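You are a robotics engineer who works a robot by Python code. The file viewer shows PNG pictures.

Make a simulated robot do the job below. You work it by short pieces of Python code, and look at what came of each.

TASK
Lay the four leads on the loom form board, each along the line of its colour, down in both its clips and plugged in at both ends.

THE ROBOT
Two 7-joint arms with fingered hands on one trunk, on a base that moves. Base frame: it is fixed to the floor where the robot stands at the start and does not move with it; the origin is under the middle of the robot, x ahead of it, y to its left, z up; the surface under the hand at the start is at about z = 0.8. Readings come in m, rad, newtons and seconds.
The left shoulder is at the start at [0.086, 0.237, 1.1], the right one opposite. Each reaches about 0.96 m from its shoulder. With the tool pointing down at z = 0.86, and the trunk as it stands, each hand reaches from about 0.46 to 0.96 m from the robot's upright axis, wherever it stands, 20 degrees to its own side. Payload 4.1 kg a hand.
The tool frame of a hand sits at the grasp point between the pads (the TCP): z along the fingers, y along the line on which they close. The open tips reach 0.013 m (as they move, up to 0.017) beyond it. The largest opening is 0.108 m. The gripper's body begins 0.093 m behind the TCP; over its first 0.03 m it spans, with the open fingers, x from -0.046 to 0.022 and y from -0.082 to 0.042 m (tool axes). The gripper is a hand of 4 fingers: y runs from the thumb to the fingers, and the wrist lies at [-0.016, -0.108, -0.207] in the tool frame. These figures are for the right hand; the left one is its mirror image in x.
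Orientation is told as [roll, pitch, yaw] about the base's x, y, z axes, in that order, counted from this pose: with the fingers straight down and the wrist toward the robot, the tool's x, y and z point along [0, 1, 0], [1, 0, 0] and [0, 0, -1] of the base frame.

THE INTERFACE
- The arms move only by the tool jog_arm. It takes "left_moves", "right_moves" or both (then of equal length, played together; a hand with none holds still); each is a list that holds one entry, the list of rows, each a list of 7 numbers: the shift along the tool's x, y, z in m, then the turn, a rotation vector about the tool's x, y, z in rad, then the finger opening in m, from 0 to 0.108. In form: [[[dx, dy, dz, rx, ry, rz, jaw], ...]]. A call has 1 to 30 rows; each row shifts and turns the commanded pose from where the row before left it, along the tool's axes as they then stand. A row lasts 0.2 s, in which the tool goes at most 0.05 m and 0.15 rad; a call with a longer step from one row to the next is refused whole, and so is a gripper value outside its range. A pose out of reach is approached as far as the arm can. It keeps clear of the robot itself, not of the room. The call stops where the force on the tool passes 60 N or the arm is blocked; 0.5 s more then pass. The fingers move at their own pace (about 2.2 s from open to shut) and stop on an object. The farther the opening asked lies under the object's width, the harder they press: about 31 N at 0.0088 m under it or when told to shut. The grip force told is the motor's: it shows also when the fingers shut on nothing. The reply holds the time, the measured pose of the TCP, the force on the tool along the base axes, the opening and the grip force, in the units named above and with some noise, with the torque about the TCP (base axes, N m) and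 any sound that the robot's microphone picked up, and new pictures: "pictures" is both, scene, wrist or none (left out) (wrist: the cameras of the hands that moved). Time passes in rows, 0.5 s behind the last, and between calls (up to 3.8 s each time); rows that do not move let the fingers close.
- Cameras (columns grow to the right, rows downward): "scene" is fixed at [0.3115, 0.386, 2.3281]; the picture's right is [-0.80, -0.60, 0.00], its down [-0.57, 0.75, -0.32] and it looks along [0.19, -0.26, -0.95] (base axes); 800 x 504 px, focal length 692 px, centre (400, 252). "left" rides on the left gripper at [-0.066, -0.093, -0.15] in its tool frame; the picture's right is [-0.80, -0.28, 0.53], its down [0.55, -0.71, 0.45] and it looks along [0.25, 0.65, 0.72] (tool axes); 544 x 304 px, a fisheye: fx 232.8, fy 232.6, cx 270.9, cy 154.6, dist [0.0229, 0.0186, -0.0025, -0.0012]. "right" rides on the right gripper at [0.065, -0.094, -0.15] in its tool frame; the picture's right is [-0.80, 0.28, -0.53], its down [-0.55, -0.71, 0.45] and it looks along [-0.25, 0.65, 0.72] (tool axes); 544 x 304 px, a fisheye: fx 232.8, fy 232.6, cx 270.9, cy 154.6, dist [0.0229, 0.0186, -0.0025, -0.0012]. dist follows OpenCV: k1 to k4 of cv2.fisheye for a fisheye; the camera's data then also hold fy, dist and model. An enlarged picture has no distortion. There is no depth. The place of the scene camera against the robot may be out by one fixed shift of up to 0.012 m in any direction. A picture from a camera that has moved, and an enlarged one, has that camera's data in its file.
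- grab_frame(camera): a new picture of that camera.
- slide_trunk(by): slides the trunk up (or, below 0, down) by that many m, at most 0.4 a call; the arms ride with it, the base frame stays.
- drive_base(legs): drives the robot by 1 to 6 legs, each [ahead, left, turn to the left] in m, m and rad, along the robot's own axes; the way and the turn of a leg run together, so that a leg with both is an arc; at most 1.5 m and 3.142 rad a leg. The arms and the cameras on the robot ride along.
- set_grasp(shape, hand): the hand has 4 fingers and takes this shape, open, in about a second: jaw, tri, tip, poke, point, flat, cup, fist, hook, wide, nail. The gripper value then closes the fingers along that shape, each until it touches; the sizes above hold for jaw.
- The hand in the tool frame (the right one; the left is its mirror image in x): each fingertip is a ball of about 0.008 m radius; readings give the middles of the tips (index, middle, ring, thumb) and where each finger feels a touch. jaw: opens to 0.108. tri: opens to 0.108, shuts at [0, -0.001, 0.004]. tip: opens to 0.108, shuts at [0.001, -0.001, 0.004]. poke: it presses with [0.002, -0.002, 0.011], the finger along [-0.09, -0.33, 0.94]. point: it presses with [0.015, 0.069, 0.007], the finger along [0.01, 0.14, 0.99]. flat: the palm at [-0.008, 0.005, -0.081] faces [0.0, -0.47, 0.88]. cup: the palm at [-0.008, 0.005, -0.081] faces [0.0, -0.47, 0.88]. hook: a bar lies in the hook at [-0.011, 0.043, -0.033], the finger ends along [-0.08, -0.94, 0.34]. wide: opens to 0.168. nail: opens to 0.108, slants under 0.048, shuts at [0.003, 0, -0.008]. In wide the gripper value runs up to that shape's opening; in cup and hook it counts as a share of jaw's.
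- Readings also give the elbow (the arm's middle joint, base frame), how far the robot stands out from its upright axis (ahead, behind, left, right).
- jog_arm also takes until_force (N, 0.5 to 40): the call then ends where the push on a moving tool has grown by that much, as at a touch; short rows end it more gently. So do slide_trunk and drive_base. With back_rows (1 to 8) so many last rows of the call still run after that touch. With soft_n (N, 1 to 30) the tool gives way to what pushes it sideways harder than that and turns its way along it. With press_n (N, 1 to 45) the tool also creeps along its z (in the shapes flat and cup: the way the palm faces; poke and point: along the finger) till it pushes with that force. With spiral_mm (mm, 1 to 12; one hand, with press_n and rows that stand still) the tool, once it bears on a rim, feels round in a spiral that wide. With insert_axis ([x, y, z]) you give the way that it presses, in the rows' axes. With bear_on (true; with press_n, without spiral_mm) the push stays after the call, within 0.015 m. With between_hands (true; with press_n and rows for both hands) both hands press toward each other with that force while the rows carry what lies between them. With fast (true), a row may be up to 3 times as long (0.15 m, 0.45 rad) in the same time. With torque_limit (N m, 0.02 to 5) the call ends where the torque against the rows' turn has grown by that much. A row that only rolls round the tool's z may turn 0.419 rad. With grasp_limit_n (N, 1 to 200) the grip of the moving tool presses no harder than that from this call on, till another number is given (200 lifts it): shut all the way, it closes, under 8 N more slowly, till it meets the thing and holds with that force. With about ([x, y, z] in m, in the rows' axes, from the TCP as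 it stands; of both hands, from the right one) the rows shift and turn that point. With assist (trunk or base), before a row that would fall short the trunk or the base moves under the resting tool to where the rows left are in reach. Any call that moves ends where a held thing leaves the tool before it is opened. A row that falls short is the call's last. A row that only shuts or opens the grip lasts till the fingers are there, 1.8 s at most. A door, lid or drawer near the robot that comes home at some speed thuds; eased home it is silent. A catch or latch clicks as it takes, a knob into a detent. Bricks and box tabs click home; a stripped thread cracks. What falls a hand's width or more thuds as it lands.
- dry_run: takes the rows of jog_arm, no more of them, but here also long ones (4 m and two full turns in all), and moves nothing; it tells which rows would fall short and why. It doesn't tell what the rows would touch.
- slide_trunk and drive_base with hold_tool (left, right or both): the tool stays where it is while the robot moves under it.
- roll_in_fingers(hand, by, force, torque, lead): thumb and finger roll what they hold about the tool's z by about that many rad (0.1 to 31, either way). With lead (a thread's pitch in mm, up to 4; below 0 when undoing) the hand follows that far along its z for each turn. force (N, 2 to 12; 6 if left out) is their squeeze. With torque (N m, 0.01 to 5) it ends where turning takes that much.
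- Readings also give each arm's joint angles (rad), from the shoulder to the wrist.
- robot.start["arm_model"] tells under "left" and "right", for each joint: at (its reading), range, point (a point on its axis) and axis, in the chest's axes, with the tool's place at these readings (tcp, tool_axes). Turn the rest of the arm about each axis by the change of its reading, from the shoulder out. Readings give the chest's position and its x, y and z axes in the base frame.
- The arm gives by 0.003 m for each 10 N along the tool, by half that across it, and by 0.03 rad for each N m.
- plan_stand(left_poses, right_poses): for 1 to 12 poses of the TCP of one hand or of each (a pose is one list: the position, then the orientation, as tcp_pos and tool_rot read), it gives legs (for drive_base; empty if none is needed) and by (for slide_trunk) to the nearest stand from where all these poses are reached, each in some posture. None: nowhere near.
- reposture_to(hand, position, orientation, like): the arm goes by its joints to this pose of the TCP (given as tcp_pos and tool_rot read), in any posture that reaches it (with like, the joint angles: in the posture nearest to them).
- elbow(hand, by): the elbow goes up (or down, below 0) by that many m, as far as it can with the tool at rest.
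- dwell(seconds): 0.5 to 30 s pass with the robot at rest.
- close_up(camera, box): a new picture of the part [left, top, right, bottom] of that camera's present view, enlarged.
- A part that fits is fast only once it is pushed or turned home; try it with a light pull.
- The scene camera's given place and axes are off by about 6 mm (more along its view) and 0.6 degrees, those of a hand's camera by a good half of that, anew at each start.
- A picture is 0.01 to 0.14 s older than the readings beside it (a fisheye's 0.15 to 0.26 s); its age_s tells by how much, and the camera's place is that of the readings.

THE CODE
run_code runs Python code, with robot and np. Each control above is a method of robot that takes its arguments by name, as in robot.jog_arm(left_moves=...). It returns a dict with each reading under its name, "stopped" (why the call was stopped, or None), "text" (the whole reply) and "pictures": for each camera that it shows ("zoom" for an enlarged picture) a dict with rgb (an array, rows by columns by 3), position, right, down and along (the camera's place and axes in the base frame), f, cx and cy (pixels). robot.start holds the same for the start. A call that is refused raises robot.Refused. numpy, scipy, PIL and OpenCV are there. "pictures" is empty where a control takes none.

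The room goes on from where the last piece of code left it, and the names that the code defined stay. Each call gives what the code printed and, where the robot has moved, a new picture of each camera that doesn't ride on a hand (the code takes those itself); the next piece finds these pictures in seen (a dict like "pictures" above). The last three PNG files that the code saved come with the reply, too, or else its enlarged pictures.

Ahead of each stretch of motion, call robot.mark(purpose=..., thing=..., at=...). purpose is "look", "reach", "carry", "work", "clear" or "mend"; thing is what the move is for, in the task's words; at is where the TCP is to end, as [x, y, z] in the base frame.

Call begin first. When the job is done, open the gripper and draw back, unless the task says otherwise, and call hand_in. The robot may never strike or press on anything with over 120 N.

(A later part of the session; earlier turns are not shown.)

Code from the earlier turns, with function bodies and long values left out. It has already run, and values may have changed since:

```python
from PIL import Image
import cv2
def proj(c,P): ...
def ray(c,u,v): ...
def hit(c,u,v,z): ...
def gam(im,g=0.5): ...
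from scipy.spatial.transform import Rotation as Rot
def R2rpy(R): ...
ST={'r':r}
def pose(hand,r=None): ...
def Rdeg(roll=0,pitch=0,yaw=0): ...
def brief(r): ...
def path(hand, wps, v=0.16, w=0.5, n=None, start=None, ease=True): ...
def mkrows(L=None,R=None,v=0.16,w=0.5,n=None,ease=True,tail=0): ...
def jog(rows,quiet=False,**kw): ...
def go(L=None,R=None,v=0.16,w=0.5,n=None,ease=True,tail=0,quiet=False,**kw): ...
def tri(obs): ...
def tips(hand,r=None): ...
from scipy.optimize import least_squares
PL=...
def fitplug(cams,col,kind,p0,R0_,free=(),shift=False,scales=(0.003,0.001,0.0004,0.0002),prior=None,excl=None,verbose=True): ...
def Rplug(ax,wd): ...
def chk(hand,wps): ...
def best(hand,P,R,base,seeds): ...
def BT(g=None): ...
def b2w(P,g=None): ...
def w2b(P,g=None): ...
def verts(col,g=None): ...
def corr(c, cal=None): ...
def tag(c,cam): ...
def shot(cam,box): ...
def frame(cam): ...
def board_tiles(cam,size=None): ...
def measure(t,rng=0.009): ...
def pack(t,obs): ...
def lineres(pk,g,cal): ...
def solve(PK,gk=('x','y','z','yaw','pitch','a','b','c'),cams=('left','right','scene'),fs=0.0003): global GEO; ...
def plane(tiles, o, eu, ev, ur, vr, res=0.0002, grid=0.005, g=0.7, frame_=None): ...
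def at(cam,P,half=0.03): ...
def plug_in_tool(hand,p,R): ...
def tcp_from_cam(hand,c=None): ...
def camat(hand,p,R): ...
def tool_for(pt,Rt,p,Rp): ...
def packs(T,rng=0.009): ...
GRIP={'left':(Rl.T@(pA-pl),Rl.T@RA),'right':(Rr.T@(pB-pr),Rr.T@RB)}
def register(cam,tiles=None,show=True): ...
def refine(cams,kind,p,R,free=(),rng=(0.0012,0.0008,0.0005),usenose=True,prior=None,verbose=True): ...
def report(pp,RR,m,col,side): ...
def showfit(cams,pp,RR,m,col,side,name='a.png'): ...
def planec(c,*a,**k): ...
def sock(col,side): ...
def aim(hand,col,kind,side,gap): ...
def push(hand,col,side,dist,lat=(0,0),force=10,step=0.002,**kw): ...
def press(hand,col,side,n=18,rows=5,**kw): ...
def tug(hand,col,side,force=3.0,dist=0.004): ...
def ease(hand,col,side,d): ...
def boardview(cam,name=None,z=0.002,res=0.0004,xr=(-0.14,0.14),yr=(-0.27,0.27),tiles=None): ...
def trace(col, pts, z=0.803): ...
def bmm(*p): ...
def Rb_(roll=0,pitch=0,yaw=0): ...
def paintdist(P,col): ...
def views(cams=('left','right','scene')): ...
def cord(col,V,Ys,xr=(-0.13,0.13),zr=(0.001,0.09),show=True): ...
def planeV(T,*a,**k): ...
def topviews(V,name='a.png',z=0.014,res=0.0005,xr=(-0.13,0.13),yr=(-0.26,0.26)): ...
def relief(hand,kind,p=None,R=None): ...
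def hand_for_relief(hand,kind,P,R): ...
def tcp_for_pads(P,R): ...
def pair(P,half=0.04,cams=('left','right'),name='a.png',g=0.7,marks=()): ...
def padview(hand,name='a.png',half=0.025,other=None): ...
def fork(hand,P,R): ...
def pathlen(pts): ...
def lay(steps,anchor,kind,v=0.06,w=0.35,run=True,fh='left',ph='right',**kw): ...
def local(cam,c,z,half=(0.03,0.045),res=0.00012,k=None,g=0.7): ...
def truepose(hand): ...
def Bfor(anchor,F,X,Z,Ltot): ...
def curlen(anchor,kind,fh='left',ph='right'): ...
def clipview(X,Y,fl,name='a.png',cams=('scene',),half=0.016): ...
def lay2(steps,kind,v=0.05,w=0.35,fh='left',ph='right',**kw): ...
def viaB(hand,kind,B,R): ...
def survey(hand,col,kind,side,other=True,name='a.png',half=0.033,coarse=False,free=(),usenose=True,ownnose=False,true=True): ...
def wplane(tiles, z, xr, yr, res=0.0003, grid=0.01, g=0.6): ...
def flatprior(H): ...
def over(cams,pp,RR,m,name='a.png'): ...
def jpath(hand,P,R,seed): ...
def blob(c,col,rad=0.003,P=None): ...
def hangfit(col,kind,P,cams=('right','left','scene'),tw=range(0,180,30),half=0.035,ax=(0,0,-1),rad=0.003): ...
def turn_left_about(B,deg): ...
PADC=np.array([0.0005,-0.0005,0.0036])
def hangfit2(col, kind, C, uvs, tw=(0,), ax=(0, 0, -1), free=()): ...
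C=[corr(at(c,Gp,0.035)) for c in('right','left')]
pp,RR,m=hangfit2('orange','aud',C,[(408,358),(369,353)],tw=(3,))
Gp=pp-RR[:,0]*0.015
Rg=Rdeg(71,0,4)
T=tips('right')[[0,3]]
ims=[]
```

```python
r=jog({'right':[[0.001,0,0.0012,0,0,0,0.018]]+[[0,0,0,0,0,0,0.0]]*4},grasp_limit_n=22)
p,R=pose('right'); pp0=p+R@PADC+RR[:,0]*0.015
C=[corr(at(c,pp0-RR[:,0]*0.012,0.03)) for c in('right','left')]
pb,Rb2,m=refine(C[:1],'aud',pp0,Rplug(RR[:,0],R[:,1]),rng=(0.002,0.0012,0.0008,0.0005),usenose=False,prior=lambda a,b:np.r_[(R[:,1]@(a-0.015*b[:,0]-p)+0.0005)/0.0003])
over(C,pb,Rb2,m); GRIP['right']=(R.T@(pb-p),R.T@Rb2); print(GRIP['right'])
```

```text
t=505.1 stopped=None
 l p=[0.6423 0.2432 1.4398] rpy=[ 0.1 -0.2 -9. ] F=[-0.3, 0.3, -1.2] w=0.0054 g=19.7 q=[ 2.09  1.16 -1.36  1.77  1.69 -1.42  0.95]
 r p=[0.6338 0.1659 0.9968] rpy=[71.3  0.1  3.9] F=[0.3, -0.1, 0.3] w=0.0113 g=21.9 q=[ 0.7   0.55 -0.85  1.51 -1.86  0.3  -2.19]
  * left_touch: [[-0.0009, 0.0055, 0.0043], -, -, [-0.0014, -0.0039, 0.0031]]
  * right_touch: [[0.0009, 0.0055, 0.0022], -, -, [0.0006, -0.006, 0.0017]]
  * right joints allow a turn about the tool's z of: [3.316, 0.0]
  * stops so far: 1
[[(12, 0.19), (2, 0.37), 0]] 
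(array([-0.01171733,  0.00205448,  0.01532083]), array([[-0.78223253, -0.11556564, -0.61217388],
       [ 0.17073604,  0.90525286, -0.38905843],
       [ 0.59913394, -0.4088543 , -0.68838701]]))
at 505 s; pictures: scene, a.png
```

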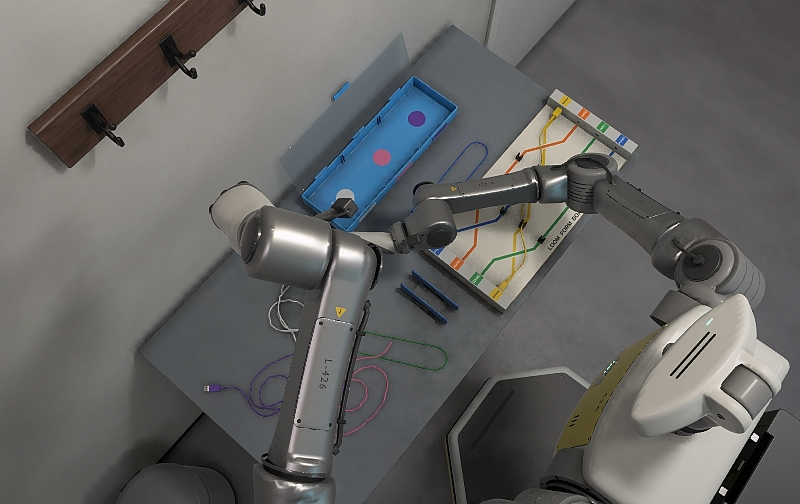

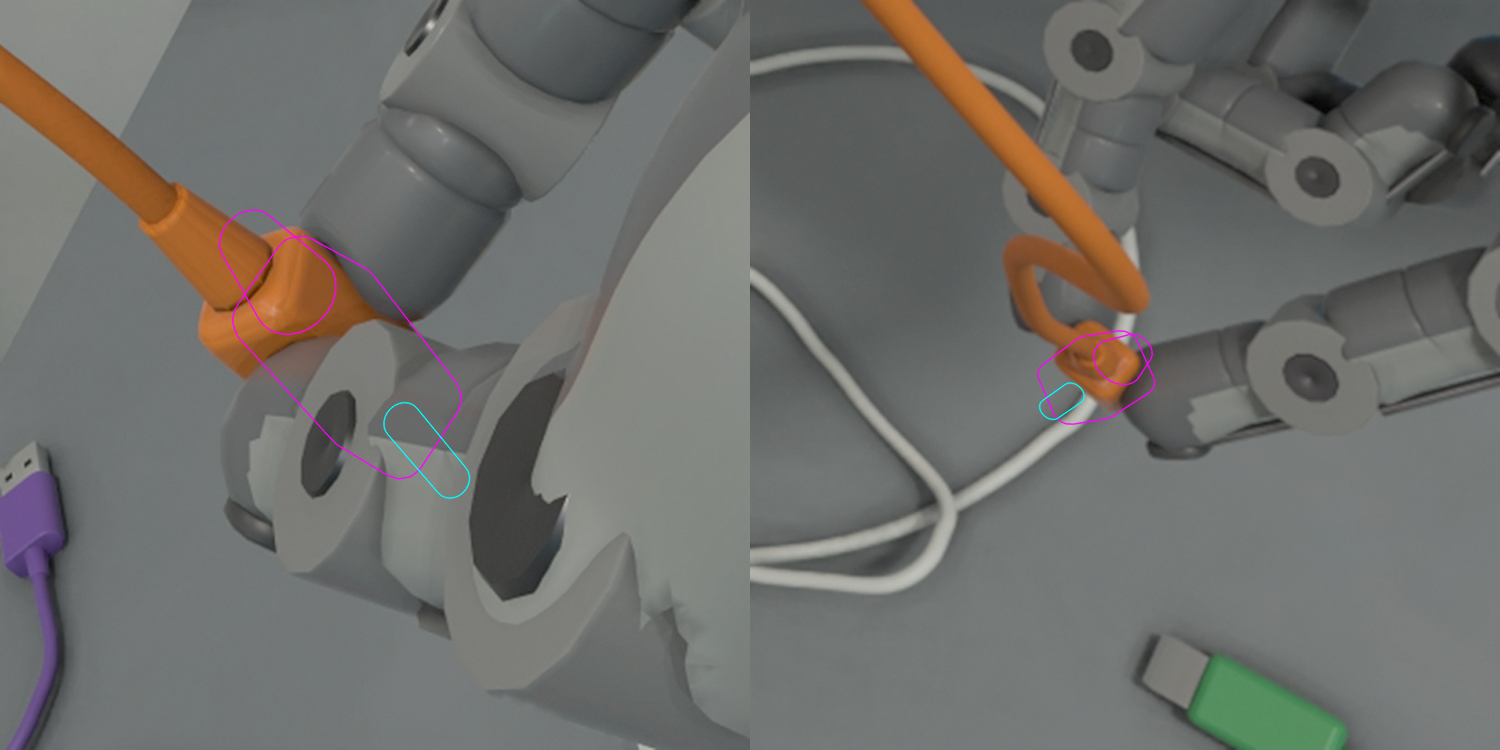

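```python
r=robot.dwell(seconds=0.5); ST['r']=r; print(r['right_gripper_width'],r['right_grasp_force'],r['right_touch'],r['right_fingertips'])
p,R=pose('right')
C=[corr(at(c,pp-RR[:,0]*0.015,0.03)) for c in('right','left')]
pb,Rb2,m,_=fitplug(C[:1],'orange','aud',pp,RR,scales=(0.002,0.001,0.0004),prior=lambda a,b:np.r_[(R[:,1]@(a-0.015*b[:,0]-p)+0.0005)/0.001,(a[2]-pp[2])/0.001])
pb,Rb2,m=refine(C[:1],'aud',pb,Rb2,rng=(0.001,0.0008,0.0005),usenose=False,prior=lambda a,b:np.r_[(R[:,1]@(a-0.015*b[:,0]-p)+0.0005)/0.0003])
over(C,pb,Rb2,m); GRIP['right']=(R.T@(pb-p),R.T@Rb2); print(GRIP['right'])
```

```text
0.0113 21.6 [[0.001, 0.0053, 0.0027], None, None, [0.0, -0.0061, 0.0013]] [[0.0009, 0.0092, 0.0033], [-0.0091, -0.003, -0.0635], [-0.0266, -0.0053, -0.0712], [0.0015, -0.011, 0.0023]]
plug front [0.6283 0.166  0.982 ] axis [-0.277 -0.49  -0.826] width dir [ 0.92   0.112 -0.375] {} shift [0. 0. 0.] [(167, 0.09)]
[[(37, 0.11), (34, 0.03), 0]] 
(array([-0.0129988 , -0.00648991,  0.00315892]), array([[-0.88499586, -0.42318265,  0.1941617 ],
       [-0.3665564 ,  0.89039576,  0.26987368],
       [-0.28708662,  0.16766588, -0.94311687]]))
at 506 s; pictures: scene, a.png
```

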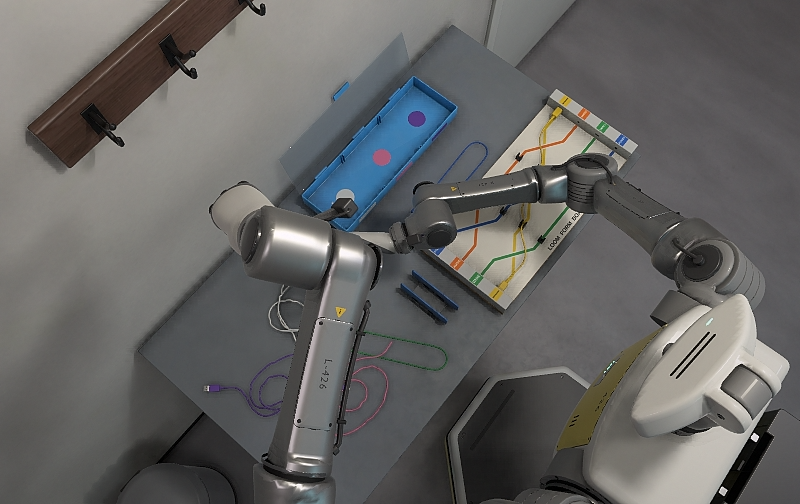

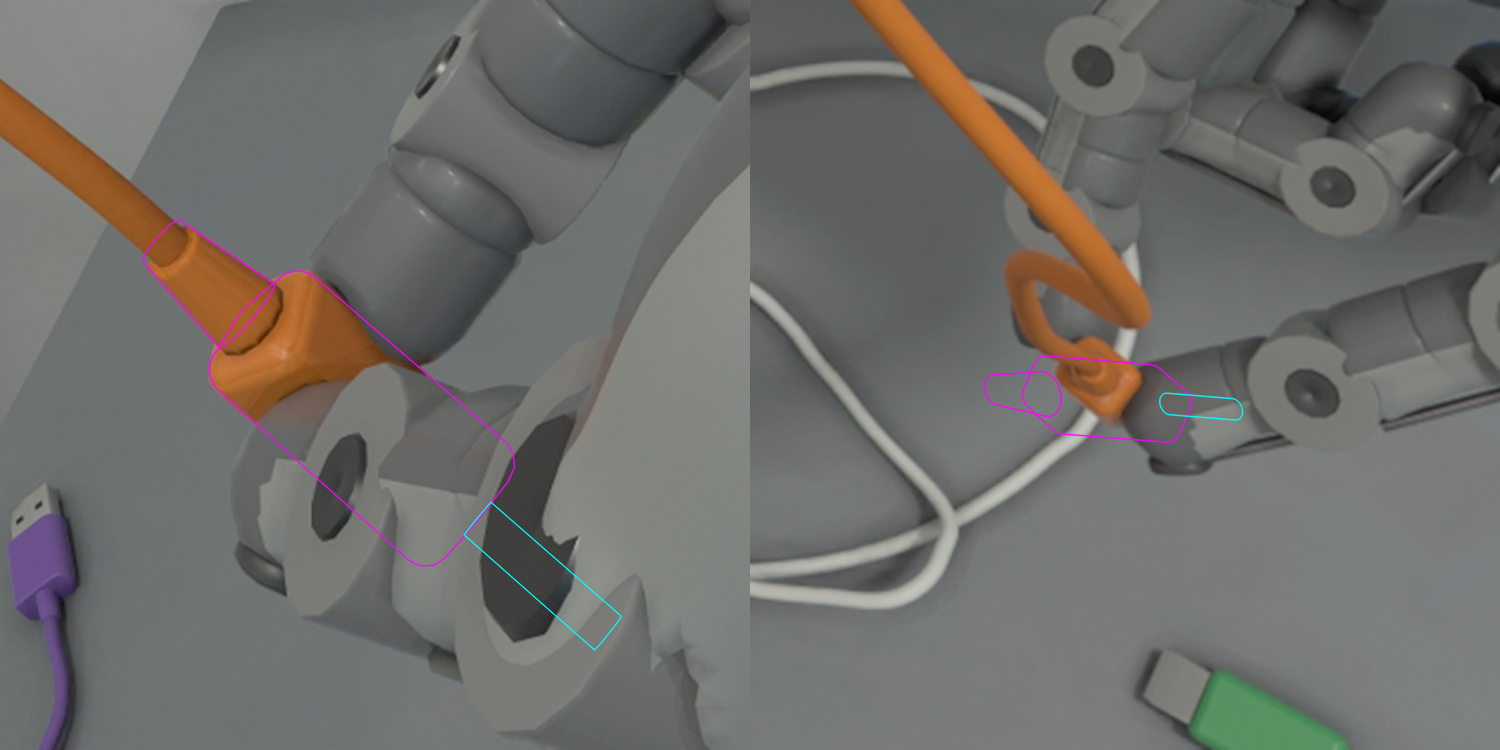

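```python
C=[corr(at(c,pp-RR[:,0]*0.015,0.03)) for c in('right','left')]
pri=lambda a,b:np.r_[(R[:,1]@(a-0.015*b[:,0]-p)+0.0005)/0.001,(b[:,0]-RR[:,0])/0.01,(a[2]-pp[2])/0.001]
pb,Rb2,m=refine(C,'aud',pp+[0.0005,0.0003,0],RR,rng=(0.002,0.0012,0.0008,0.0005),usenose=False,prior=pri)
over(C,pb,Rb2,m); GRIP['right']=(R.T@(pb-p),R.T@Rb2); print(GRIP['right'])
GRIP['left']=(np.array([0.0155,0,0.009]),Rplug([1,0,0.05],[0,1,0]))
```

```text
[[0, 0, 0], [(50, 0.08), 0, 0]] 
(array([-0.01201082,  0.00241571,  0.00842426]), array([[-0.93731888,  0.06707791, -0.34195594],
       [ 0.0059374 ,  0.98423043,  0.17679144],
       [ 0.34842224,  0.16367962, -0.92293603]]))
at 506 s; pictures: a.png
```

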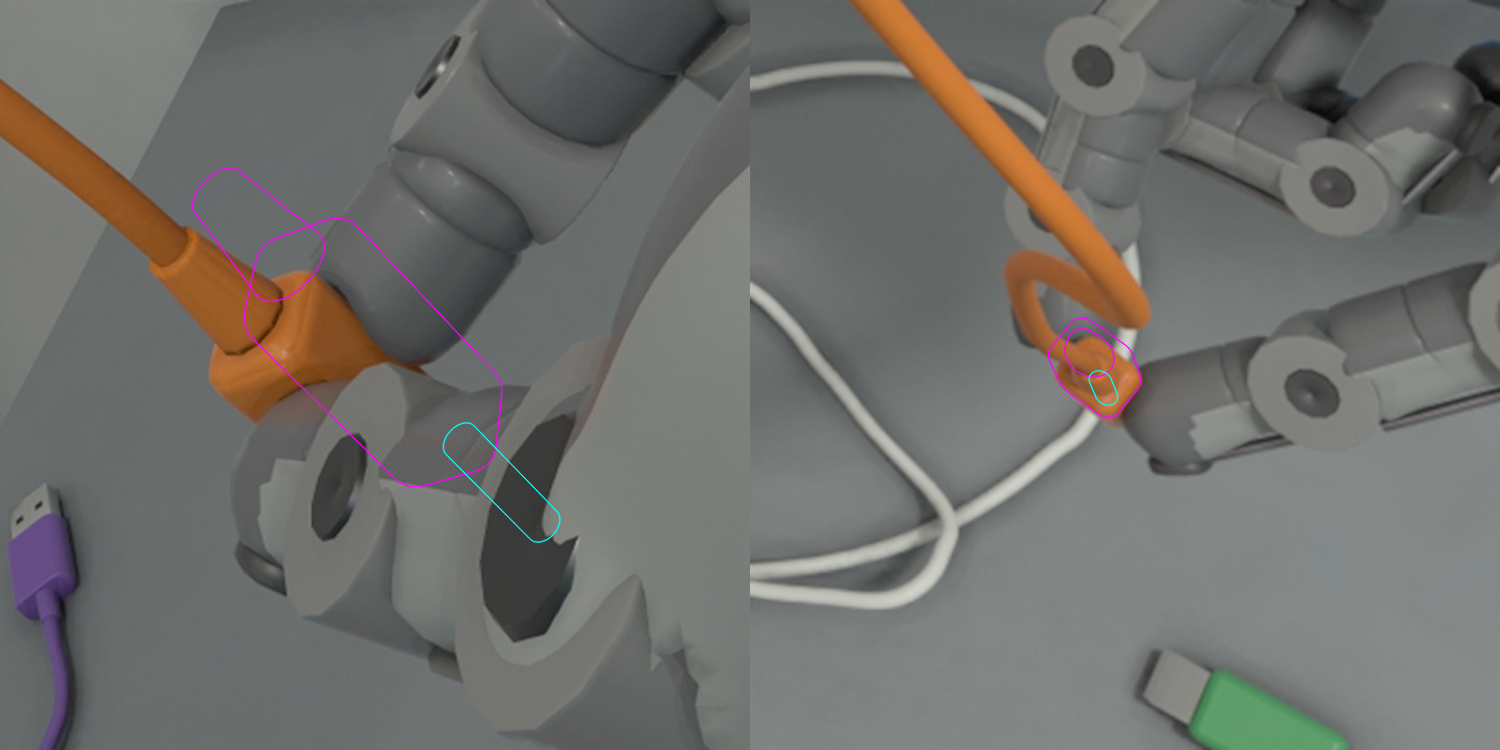

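```python
pri=lambda a,b:np.r_[(R[:,1]@(a-0.015*b[:,0]-p)+0.0008)/0.0005,(b[:,0]-RR[:,0])/0.01,(b[:,1]@R[:,2])/0.03]
pb,Rb2,m,_=fitplug(C[:1],'orange','aud',pp+[-0.001,0.002,0],RR,scales=(0.002,0.001,0.0004),prior=pri)
pb,Rb2,m=refine(C[:1],'aud',pb,Rb2,rng=(0.001,0.0008,0.0005),usenose=False,prior=pri)
over(C,pb,Rb2,m); GRIP['right']=(R.T@(pb-p),R.T@Rb2); print(GRIP['right'])
```

```text
plug front [0.6329 0.1739 0.9809] axis [ 0.03   0.019 -0.999] width dir [0.992 0.119 0.032] {} shift [0. 0. 0.] [(155, 0.18)]
[[(40, 0.05), (30, 0.04), 0]] 
(array([-0.01274546,  0.00026235,  0.01279626]), array([[-0.94348753,  0.07765103, -0.32218255],
       [ 0.04846608,  0.99404001,  0.09764989],
       [ 0.32784496,  0.07651653, -0.94162779]]))
at 506 s; pictures: a.png
```

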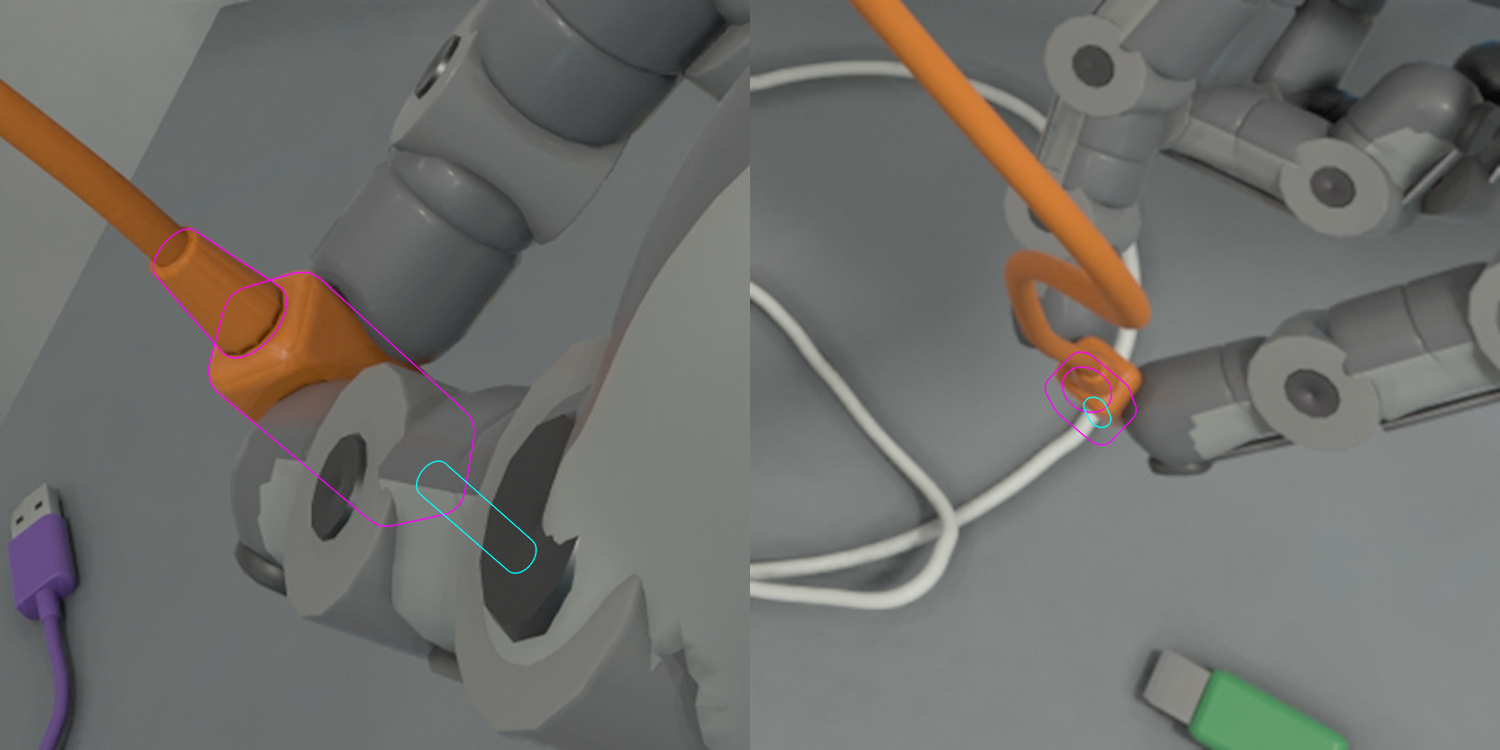

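```python
GRIP['right']=(np.array([-0.0128,-0.0005,0.0105]),Rplug([-0.944,0,0.33],[0,1,0]))
BS=np.array([-0.20,-0.32]); r=ST['r']; b=np.array(r['robot x, y, heading']); dv=np.r_[BS-b[:2],0]; print(b,dv)
Rl=Rb_(-3,0,0); Rr=Rb_(8,0,22)
PLh=bmm(27.6,190,250)-dv; PRh=bmm(135,-150,265)-dv; print(PLh,PRh)
pl,_=pose('left'); pr,_=pose('right')
Lw=[(pl*0.5+PLh*0.5+[0,0.01,0],Rdeg(-1,0,-5),0.0),(PLh,Rl,0.0)]
Rw=[(pr*0.5+PRh*0.5+[-0.03,-0.02,0],Rdeg(40,0,4),0.0),(PRh,Rr,0.0)]
chk('left',Lw);chk('right',Rw); rows=mkrows(L=Lw,R=Rw,v=0.16,w=0.5)
n=len(rows['left']); print(n,[round(np.linalg.norm(relief('left','aud',a[0],a[1])-relief('right','aud',c[0],c[1])),3) for a,c in zip(path('left',Lw,n=n),path('right',Rw,n=n))])
print(robot.dry_run(left_moves=[rows['left']],right_moves=[rows['right']])['text'])
```

```text
[ 0.0006  0.0735 -0.006 ] [-0.2006 -0.3935  0.    ]
[0.68219972 0.26748768 1.06191206] [ 0.77601908 -0.0765075   1.07691206]
left min elbow z 1.346 max err 0.0001 min margin 0.45 q [ 1.48  1.13 -1.62  2.02  0.89 -0.98  1.47]
right min elbow z 1.044 max err 0.0001 min margin 0.09 q [ 1.23  0.81 -0.95  1.15 -1.77  1.03 -2.91]
13 [np.float64(0.409), np.float64(0.381), np.float64(0.352), np.float64(0.327), np.float64(0.307), np.float64(0.292), np.float64(0.281), np.float64(0.276), np.float64(0.278), np.float64(0.286), np.float64(0.298), np.float64(0.312), np.float64(0.317)]
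every row is in reach
left fingertips at the last pose, as now bent (base frame): [[0.692, 0.265, 1.058], [0.681, 0.279, 1.125], [0.678, 0.297, 1.131], [0.672, 0.266, 1.06]]
right fingertips at the last pose, as now bent (base frame): [[0.784, -0.072, 1.075], [0.779, -0.094, 1.139], [0.783, -0.113, 1.145], [0.765, -0.079, 1.076]]
at 506 s; pictures: scene
```

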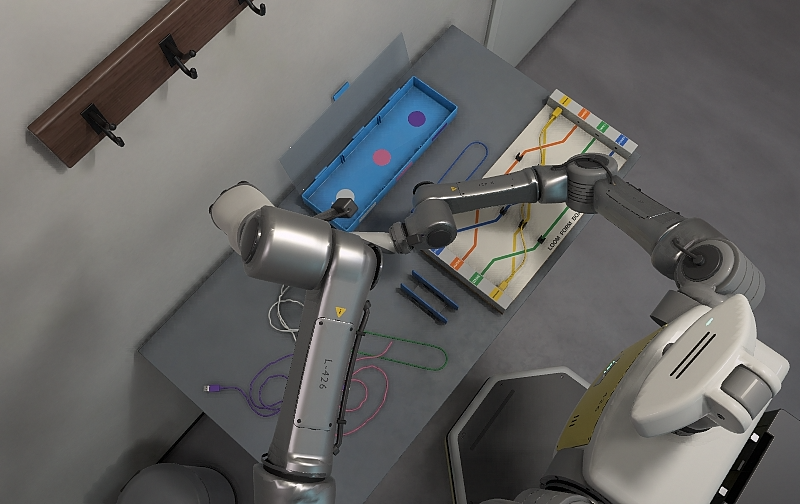

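```python
Rr=Rb_(4,0,12); PRh=bmm(128,-160,255)-dv
Rw=[(pr*0.5+PRh*0.5+[-0.03,-0.02,0],Rdeg(38,0,0),0.0),(PRh,Rr,0.0)]
chk('right',Rw)
robot.mark(purpose='carry',thing='orange lead to the form board',at=list(map(float,bmm(27.6,196,20))))
r=go(L=Lw,R=Rw,v=0.16,w=0.5,quiet=True)
Z=Rot.from_euler('z',b[2]).as_matrix(); leg=Z.T@dv
r=robot.drive_base(legs=[[float(leg[0]),float(leg[1]),0.0]]); ST['r']=r; brief(r); print(r['robot x, y, heading'])
p,R=pose('left'); P=p+R@GRIP['left'][0]
pair(P-R[:,0]*0.01,0.035,name='a.png')
```

```text
right min elbow z 1.043 max err 0.0001 min margin 0.39 q [ 1.23  0.83 -0.95  1.27 -1.99  1.11 -2.61]
t=512.9 stopped=None
 l p=[ 0.4832 -0.1308  1.0625] rpy=[-3.1  0.1 -2.5] F=[0.7, 0.3, -0.5] w=0.0055 g=20.8 q=[ 1.49  1.14 -1.64  2.04  0.88 -0.98  1.49]
 r p=[ 0.5703 -0.4839  1.0665] rpy=[ 3.9 -0.1  9.8] F=[0.1, -1.2, 0.1] w=0.0112 g=21.9 q=[ 1.22  0.84 -0.95  1.3  -2.01  1.11 -2.6 ]
  * left_touch: [[-0.0007, 0.0064, 0.0043], -, -, [-0.0014, -0.0051, 0.0027]]
  * right_touch: [[0.0007, 0.0053, 0.0024], -, -, [0.0006, -0.0064, 0.0016]]
  * stops so far: 1
[-0.1982, -0.3262, 0.003]
at 513 s; pictures: scene, a.png
```

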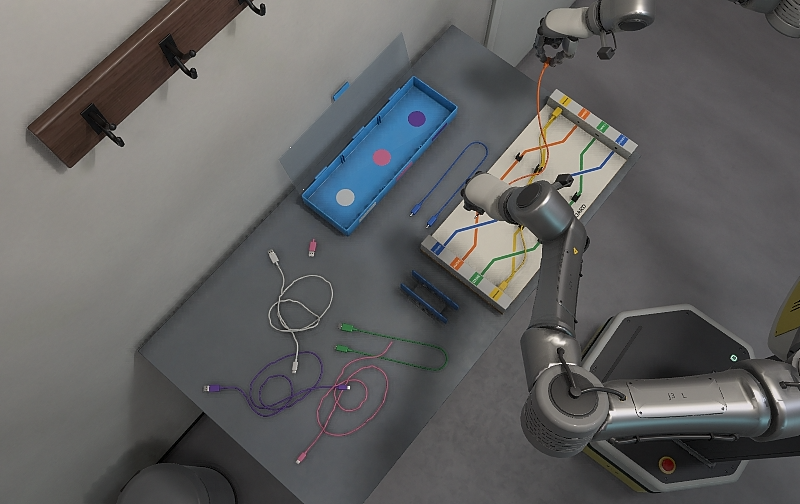

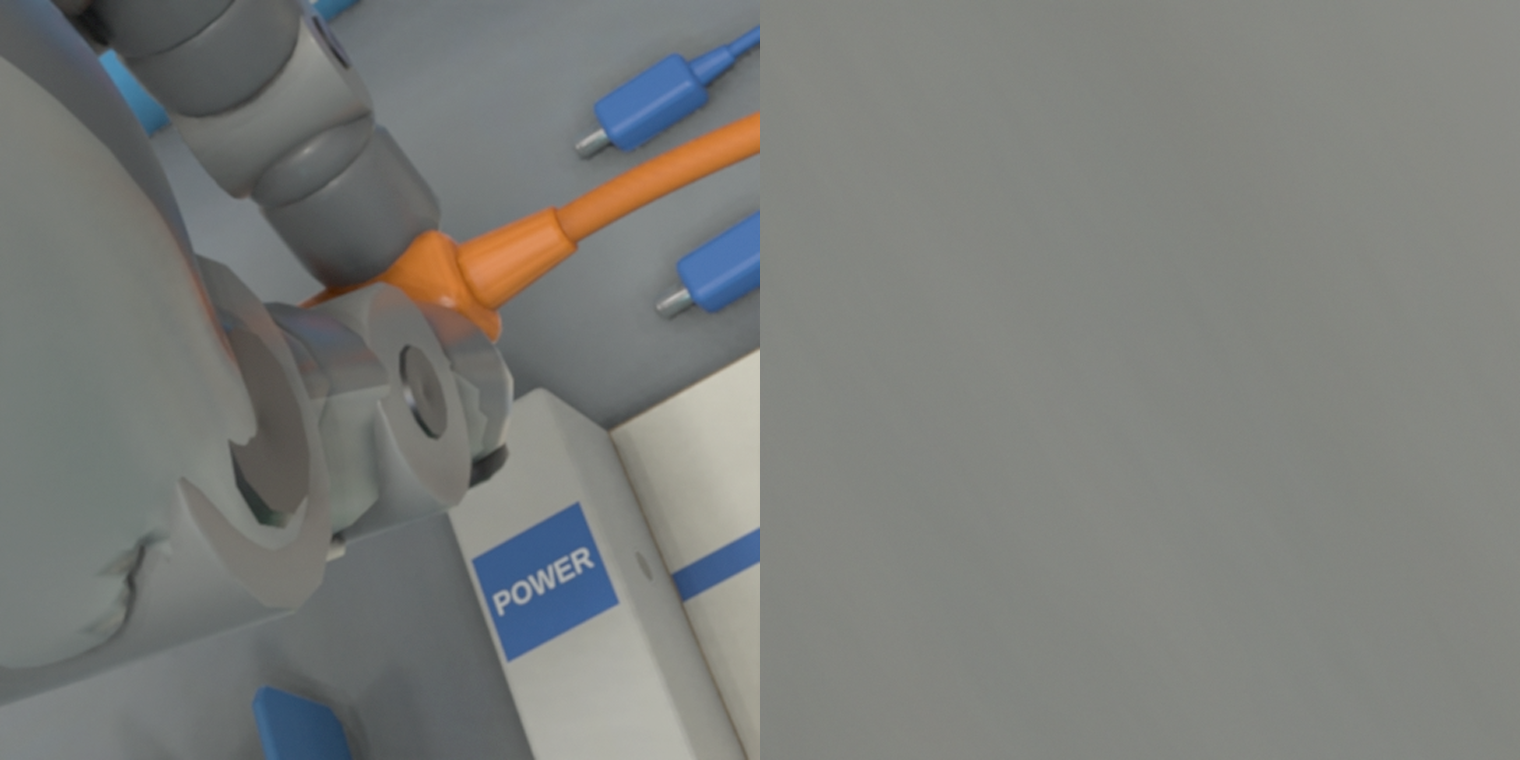

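```python
pa,Ra=aim('left','orange','aud','left',0.009); print(pa,np.degrees(R2rpy(Ra)))
Lw=[(pa+[0,-0.003,0.07],Ra,0.0),(pa,Ra,0.0)]; Rw=[(bmm(132,-158,215),Rb_(5,0,14),0.0)]
chk('left',Lw);chk('right',Rw)
r=go(L=Lw,R=Rw,v=0.13,tail=2)
S,RS=sock('orange','left'); pair(S-RS[:,0]*0.025,0.035,name='b.png')
pp,RR=survey('left','orange','aud','left',coarse=True)
```

```text
[ 0.48178905 -0.12124618  0.8372268 ] [ 2.86240523e+00  1.27222187e-14 -2.27490213e+00]
left min elbow z 1.205 max err 0.0001 min margin 0.49 q [ 1.14  0.88 -1.74  1.72  0.42 -0.89  1.65]
right min elbow z 1.225 max err 0.0001 min margin 0.34 q [ 1.17  0.81 -0.95  1.25 -2.    1.03 -2.66]
t=515.9 stopped=None
 l p=[ 0.4818 -0.1204  0.8364] rpy=[ 3.2 -0.1 -2.4] F=[-0.2, 0.4, -0.2] w=0.0051 g=20.5 q=[ 1.13  0.89 -1.74  1.74  0.41 -0.9   1.65]
 r p=[ 0.5731 -0.4766  1.0272] rpy=[ 5.   0.2 11.3] F=[0.8, 0.6, 0.0] w=0.0112 g=21.7 q=[ 1.17  0.81 -0.96  1.26 -2.01  1.04 -2.63]
  * left_touch: [[-0.0007, 0.0062, 0.0042], -, -, [-0.0005, -0.0041, 0.0036]]
  * right_touch: [[0.0012, 0.005, 0.0018], -, -, [0.001, -0.0063, 0.0021]]
  * left joints allow a turn about the tool's z of: [2.269, -2.269]
  * right joints allow a turn about the tool's z of: [1.92, -0.175]
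  * stops so far: 1
left registered on 210 pts, median 0.05 [ 0.3 -2.3  0.8 -2.4 -0.7 -0.6]
right registered on 332 pts, median 0.04 [ 1.6  0.3 -1.   0.9  1.7  0.7]
[[(5, 0.05), 0, 0], [(45, 0.06), (17, 0.07), (54, 0.07)]] 
tip - socket, board axes (X,Y,Z) mm [  1.47 -13.66  16.08] turn about X,Y,Z deg [27.9  7.   0.3]
at 516 s; pictures: scene, b.png, a.png
```

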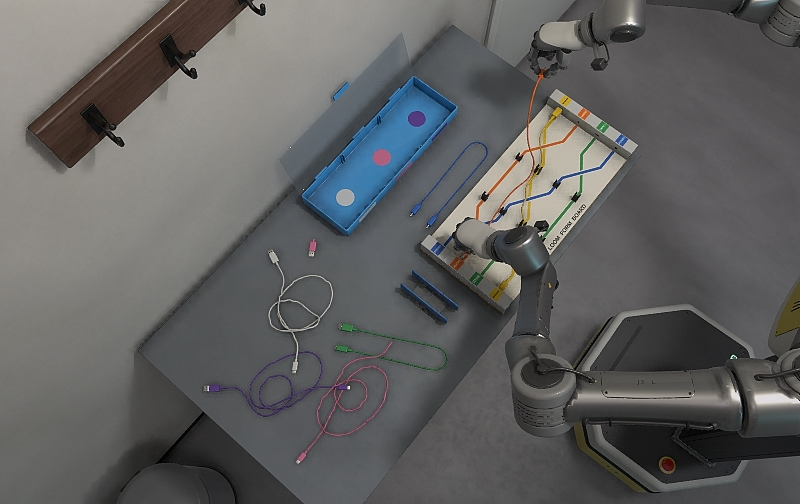

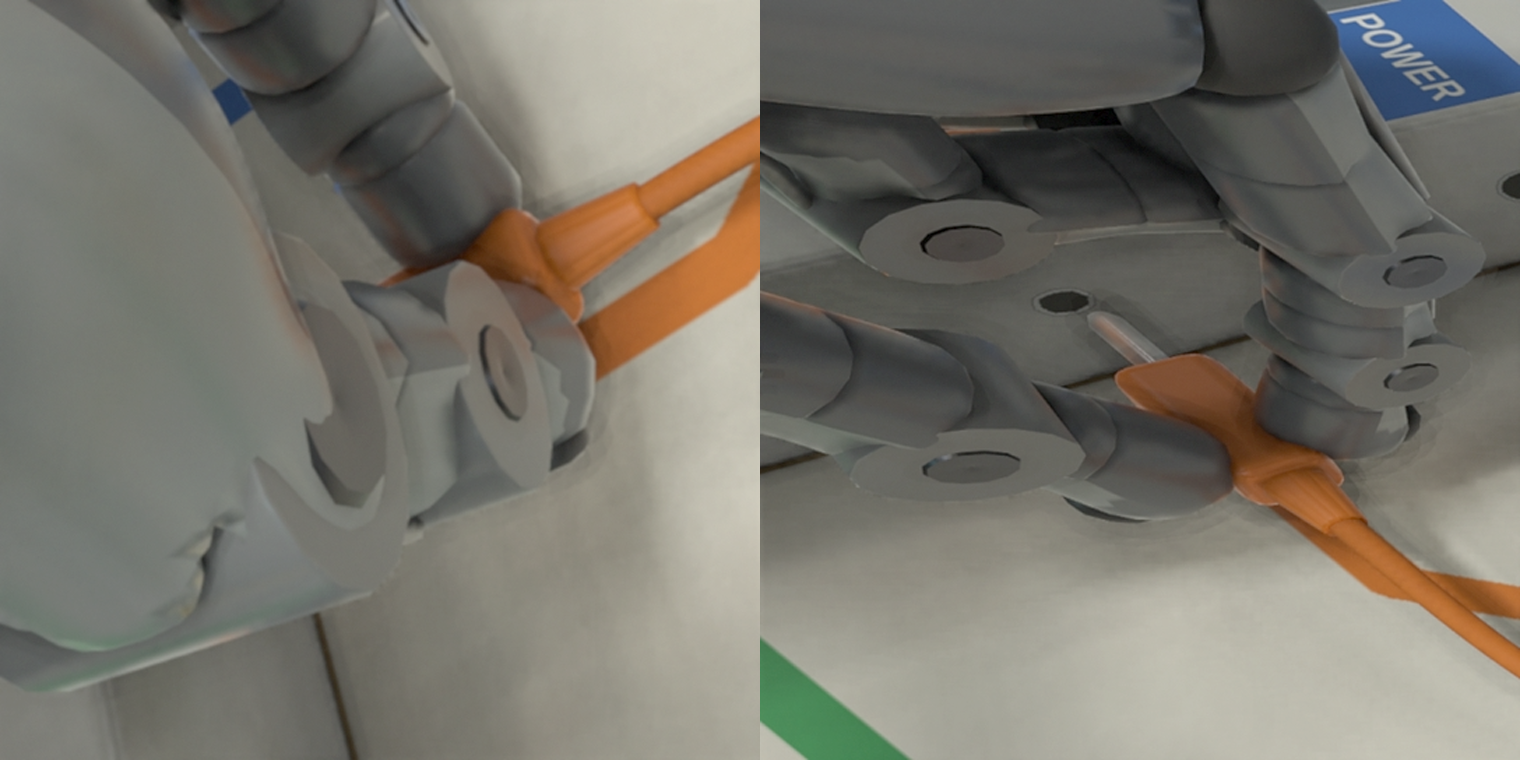

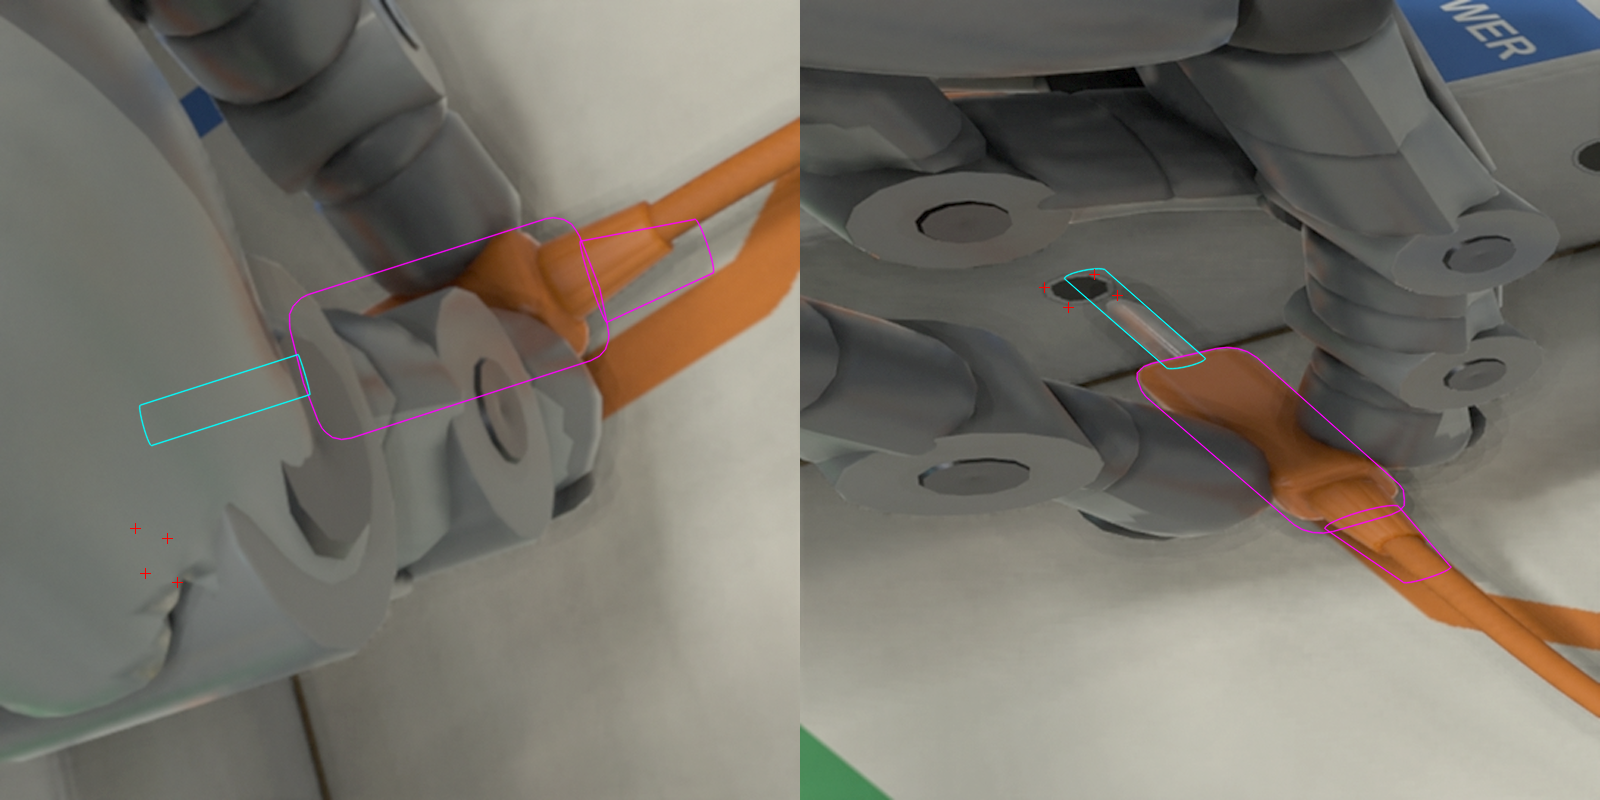

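```python
def pinit(cams,kind,pts,p0,R0,S=800):
    # pts: (camera index, distance behind the front along the axis, u, v) in the S px overlays
    def res(x):
        p=p0+x[:3]*1e-3; R=Rot.from_rotvec(x[3:]*0.05).as_matrix()@R0; o=[]
        for i,d,u,v in pts:
            c=cams[i]; s=S/c['rgb'].shape[0]; o+=list(proj(c,p-R[:,0]*d)*s-[u,v])
        return np.r_[o,x[:3]*0.05,x[3:]*0.2,(x[3:]@R0[:,0])*20]
    f=least_squares(res,np.zeros(6)); x=f.x; print('res px',f.fun[:2*len(pts)].round(1))
    return p0+x[:3]*1e-3,Rot.from_rotvec(x[3:]*0.05).as_matrix()@R0
def resurvey(hand,col,kind,side,pts,free=(),rng=(0.001,0.0007,0.0005,0.0004),G=None):
    p,R=pose(hand); cams=ST['cams']; G=G or GRIP[hand]
    pp,RR=pinit(cams,kind,pts,p+R@G[0],R@G[1])
    pp,RR,m=refine(cams,kind,pp,RR,rng=rng,free=free)
    if free: PL[kind]=m
    report(pp,RR,m,col,side); GRIP[hand]=(R.T@(pp-p),R.T@RR); showfit(cams,pp,RR,m,col,side); print(GRIP[hand]); return pp,RR
G0=(np.array([0.0155,0,0.009]),Rplug([1,0,0.05],[0,1,0]))
pp,RR=resurvey('left','orange','aud','left',[(0,0.036,655,226),(1,0.036,600,545),(0,0.026,566,279),(1,0.026,541,492),(1,-0.0135,316,304)],G=G0)
```

```text
res px [ 3.2 -2.1 -1.2  1.  -7.4  1.4  1.5  5.9 -0.1  0.4]
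[[(20, 0.12), (37, 0.02), 0], [(79, 0.05), (29, 0.12), (44, 0.03)]] 
tip - socket, board axes (X,Y,Z) mm [ 1.43 -6.63  3.13] turn about X,Y,Z deg [ 5.3  4.4 -0.4]
(array([0.01718365, 0.00126312, 0.0065111 ]), array([[ 0.99933256, -0.00505348,  0.03617869],
       [ 0.00785971,  0.99693417, -0.07784912],
       [-0.03567436,  0.07808151,  0.99630849]]))
at 516 s; pictures: a.png
```

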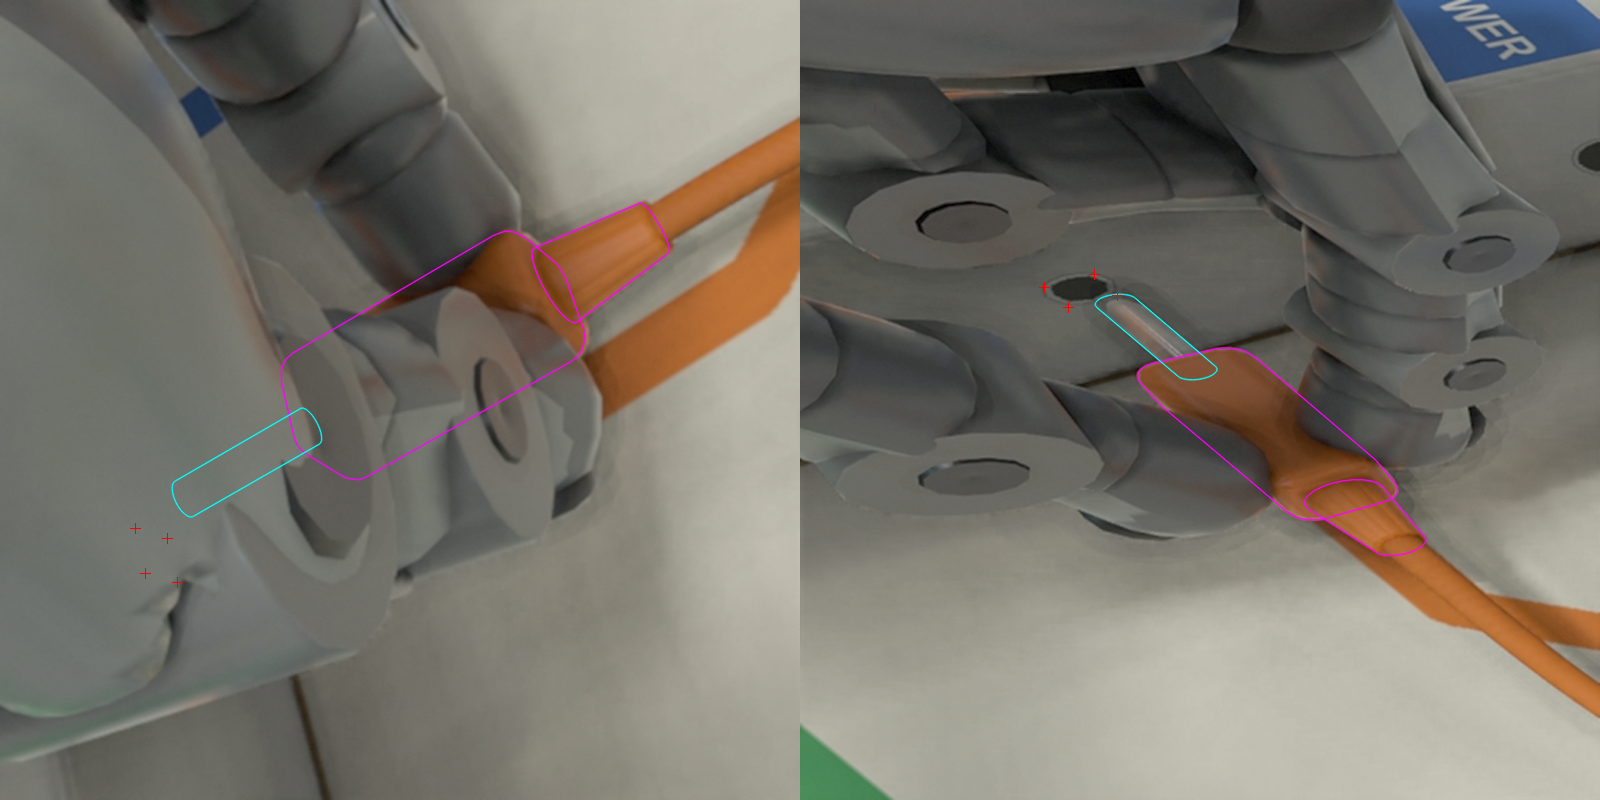

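```python
def survey2(hand,col,kind,side,usenose=True,rng=(0.0012,0.0008,0.0005,0.0004),free=(),half=0.033):
    p,R=pose(hand); pp=p+R@GRIP[hand][0]; RR=R@GRIP[hand][1]; cams=[]
    for cam in [hand,{'left':'right','right':'left'}[hand]]:
        c=corr(at(cam,pp-0.006*RR[:,0],half),register(cam,show=False)); c['nonose']=(cam==hand); cams.append(c)
    ST['cams']=cams
    # start from the pose that the own camera's registration gives
    if 'own' in ST and ST['own'][0]==(hand,col):
        c=cams[0]; A=np.array([c['right'],c['down'],c['along']]).T; pp=c['position']+A@ST['own'][1]; RR=A@ST['own'][2]
    pp,RR,m=refine(cams,kind,pp,RR,rng=rng,usenose=usenose,free=free)
    if free: PL[kind]=m
    e=report(pp,RR,m,col,side); GRIP[hand]=(R.T@(pp-p),R.T@RR); showfit(cams,pp,RR,m,col,side); keepown(hand,col,pp,RR); return pp,RR,e
def keepown(hand,col,pp,RR):
    c=ST['cams'][0]; A=np.array([c['right'],c['down'],c['along']]).T; ST['own']=((hand,col),A.T@(pp-c['position']),A.T@RR)
keepown('left','orange',pp,RR)
pa,Ra=aim('left','orange','aud','left',0.002)
robot.mark(purpose='work',thing='orange plug into the left AUDIO socket',at=list(map(float,aim('left','orange','aud','left',-0.014)[0])))
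r=go(L=[(pa,Ra,0.0)],n=3,tail=2)
pp,RR,e=survey2('left','orange','aud','left')
```

```text
t=517.5 stopped=None
 l p=[ 0.4808 -0.1145  0.8374] rpy=[-2.2 -4.3 -1.8] F=[-1.1, -0.2, 1.4] w=0.0051 g=19.8 q=[ 1.04  0.94 -1.67  1.74  0.26 -0.82  1.74]
 r p=[ 0.573  -0.4764  1.0273] rpy=[ 5.   0.2 11.3] F=[-0.3, -0.7, 0.1] w=0.0112 g=21.7 q=[ 1.17  0.81 -0.96  1.26 -2.01  1.04 -2.63]
  * left_touch: [[-0.0012, 0.0058, 0.0039], -, -, [-0.0015, -0.0043, 0.0029]]
  * right_touch: [[0.0017, 0.0052, 0.0023], -, -, [0.0011, -0.0062, 0.0023]]
  * left joints allow a turn about the tool's z of: [2.793, -2.269]
  * stops so far: 1
[[(21, 0.16), (36, 0.03), 0], [(75, 0.07), (27, 0.13), (37, 0.03)]] 
tip - socket, board axes (X,Y,Z) mm [ 0.56 -1.57  0.23] turn about X,Y,Z deg [-0.2 -0.5 -0. ]
at 518 s; pictures: scene, a.png
```

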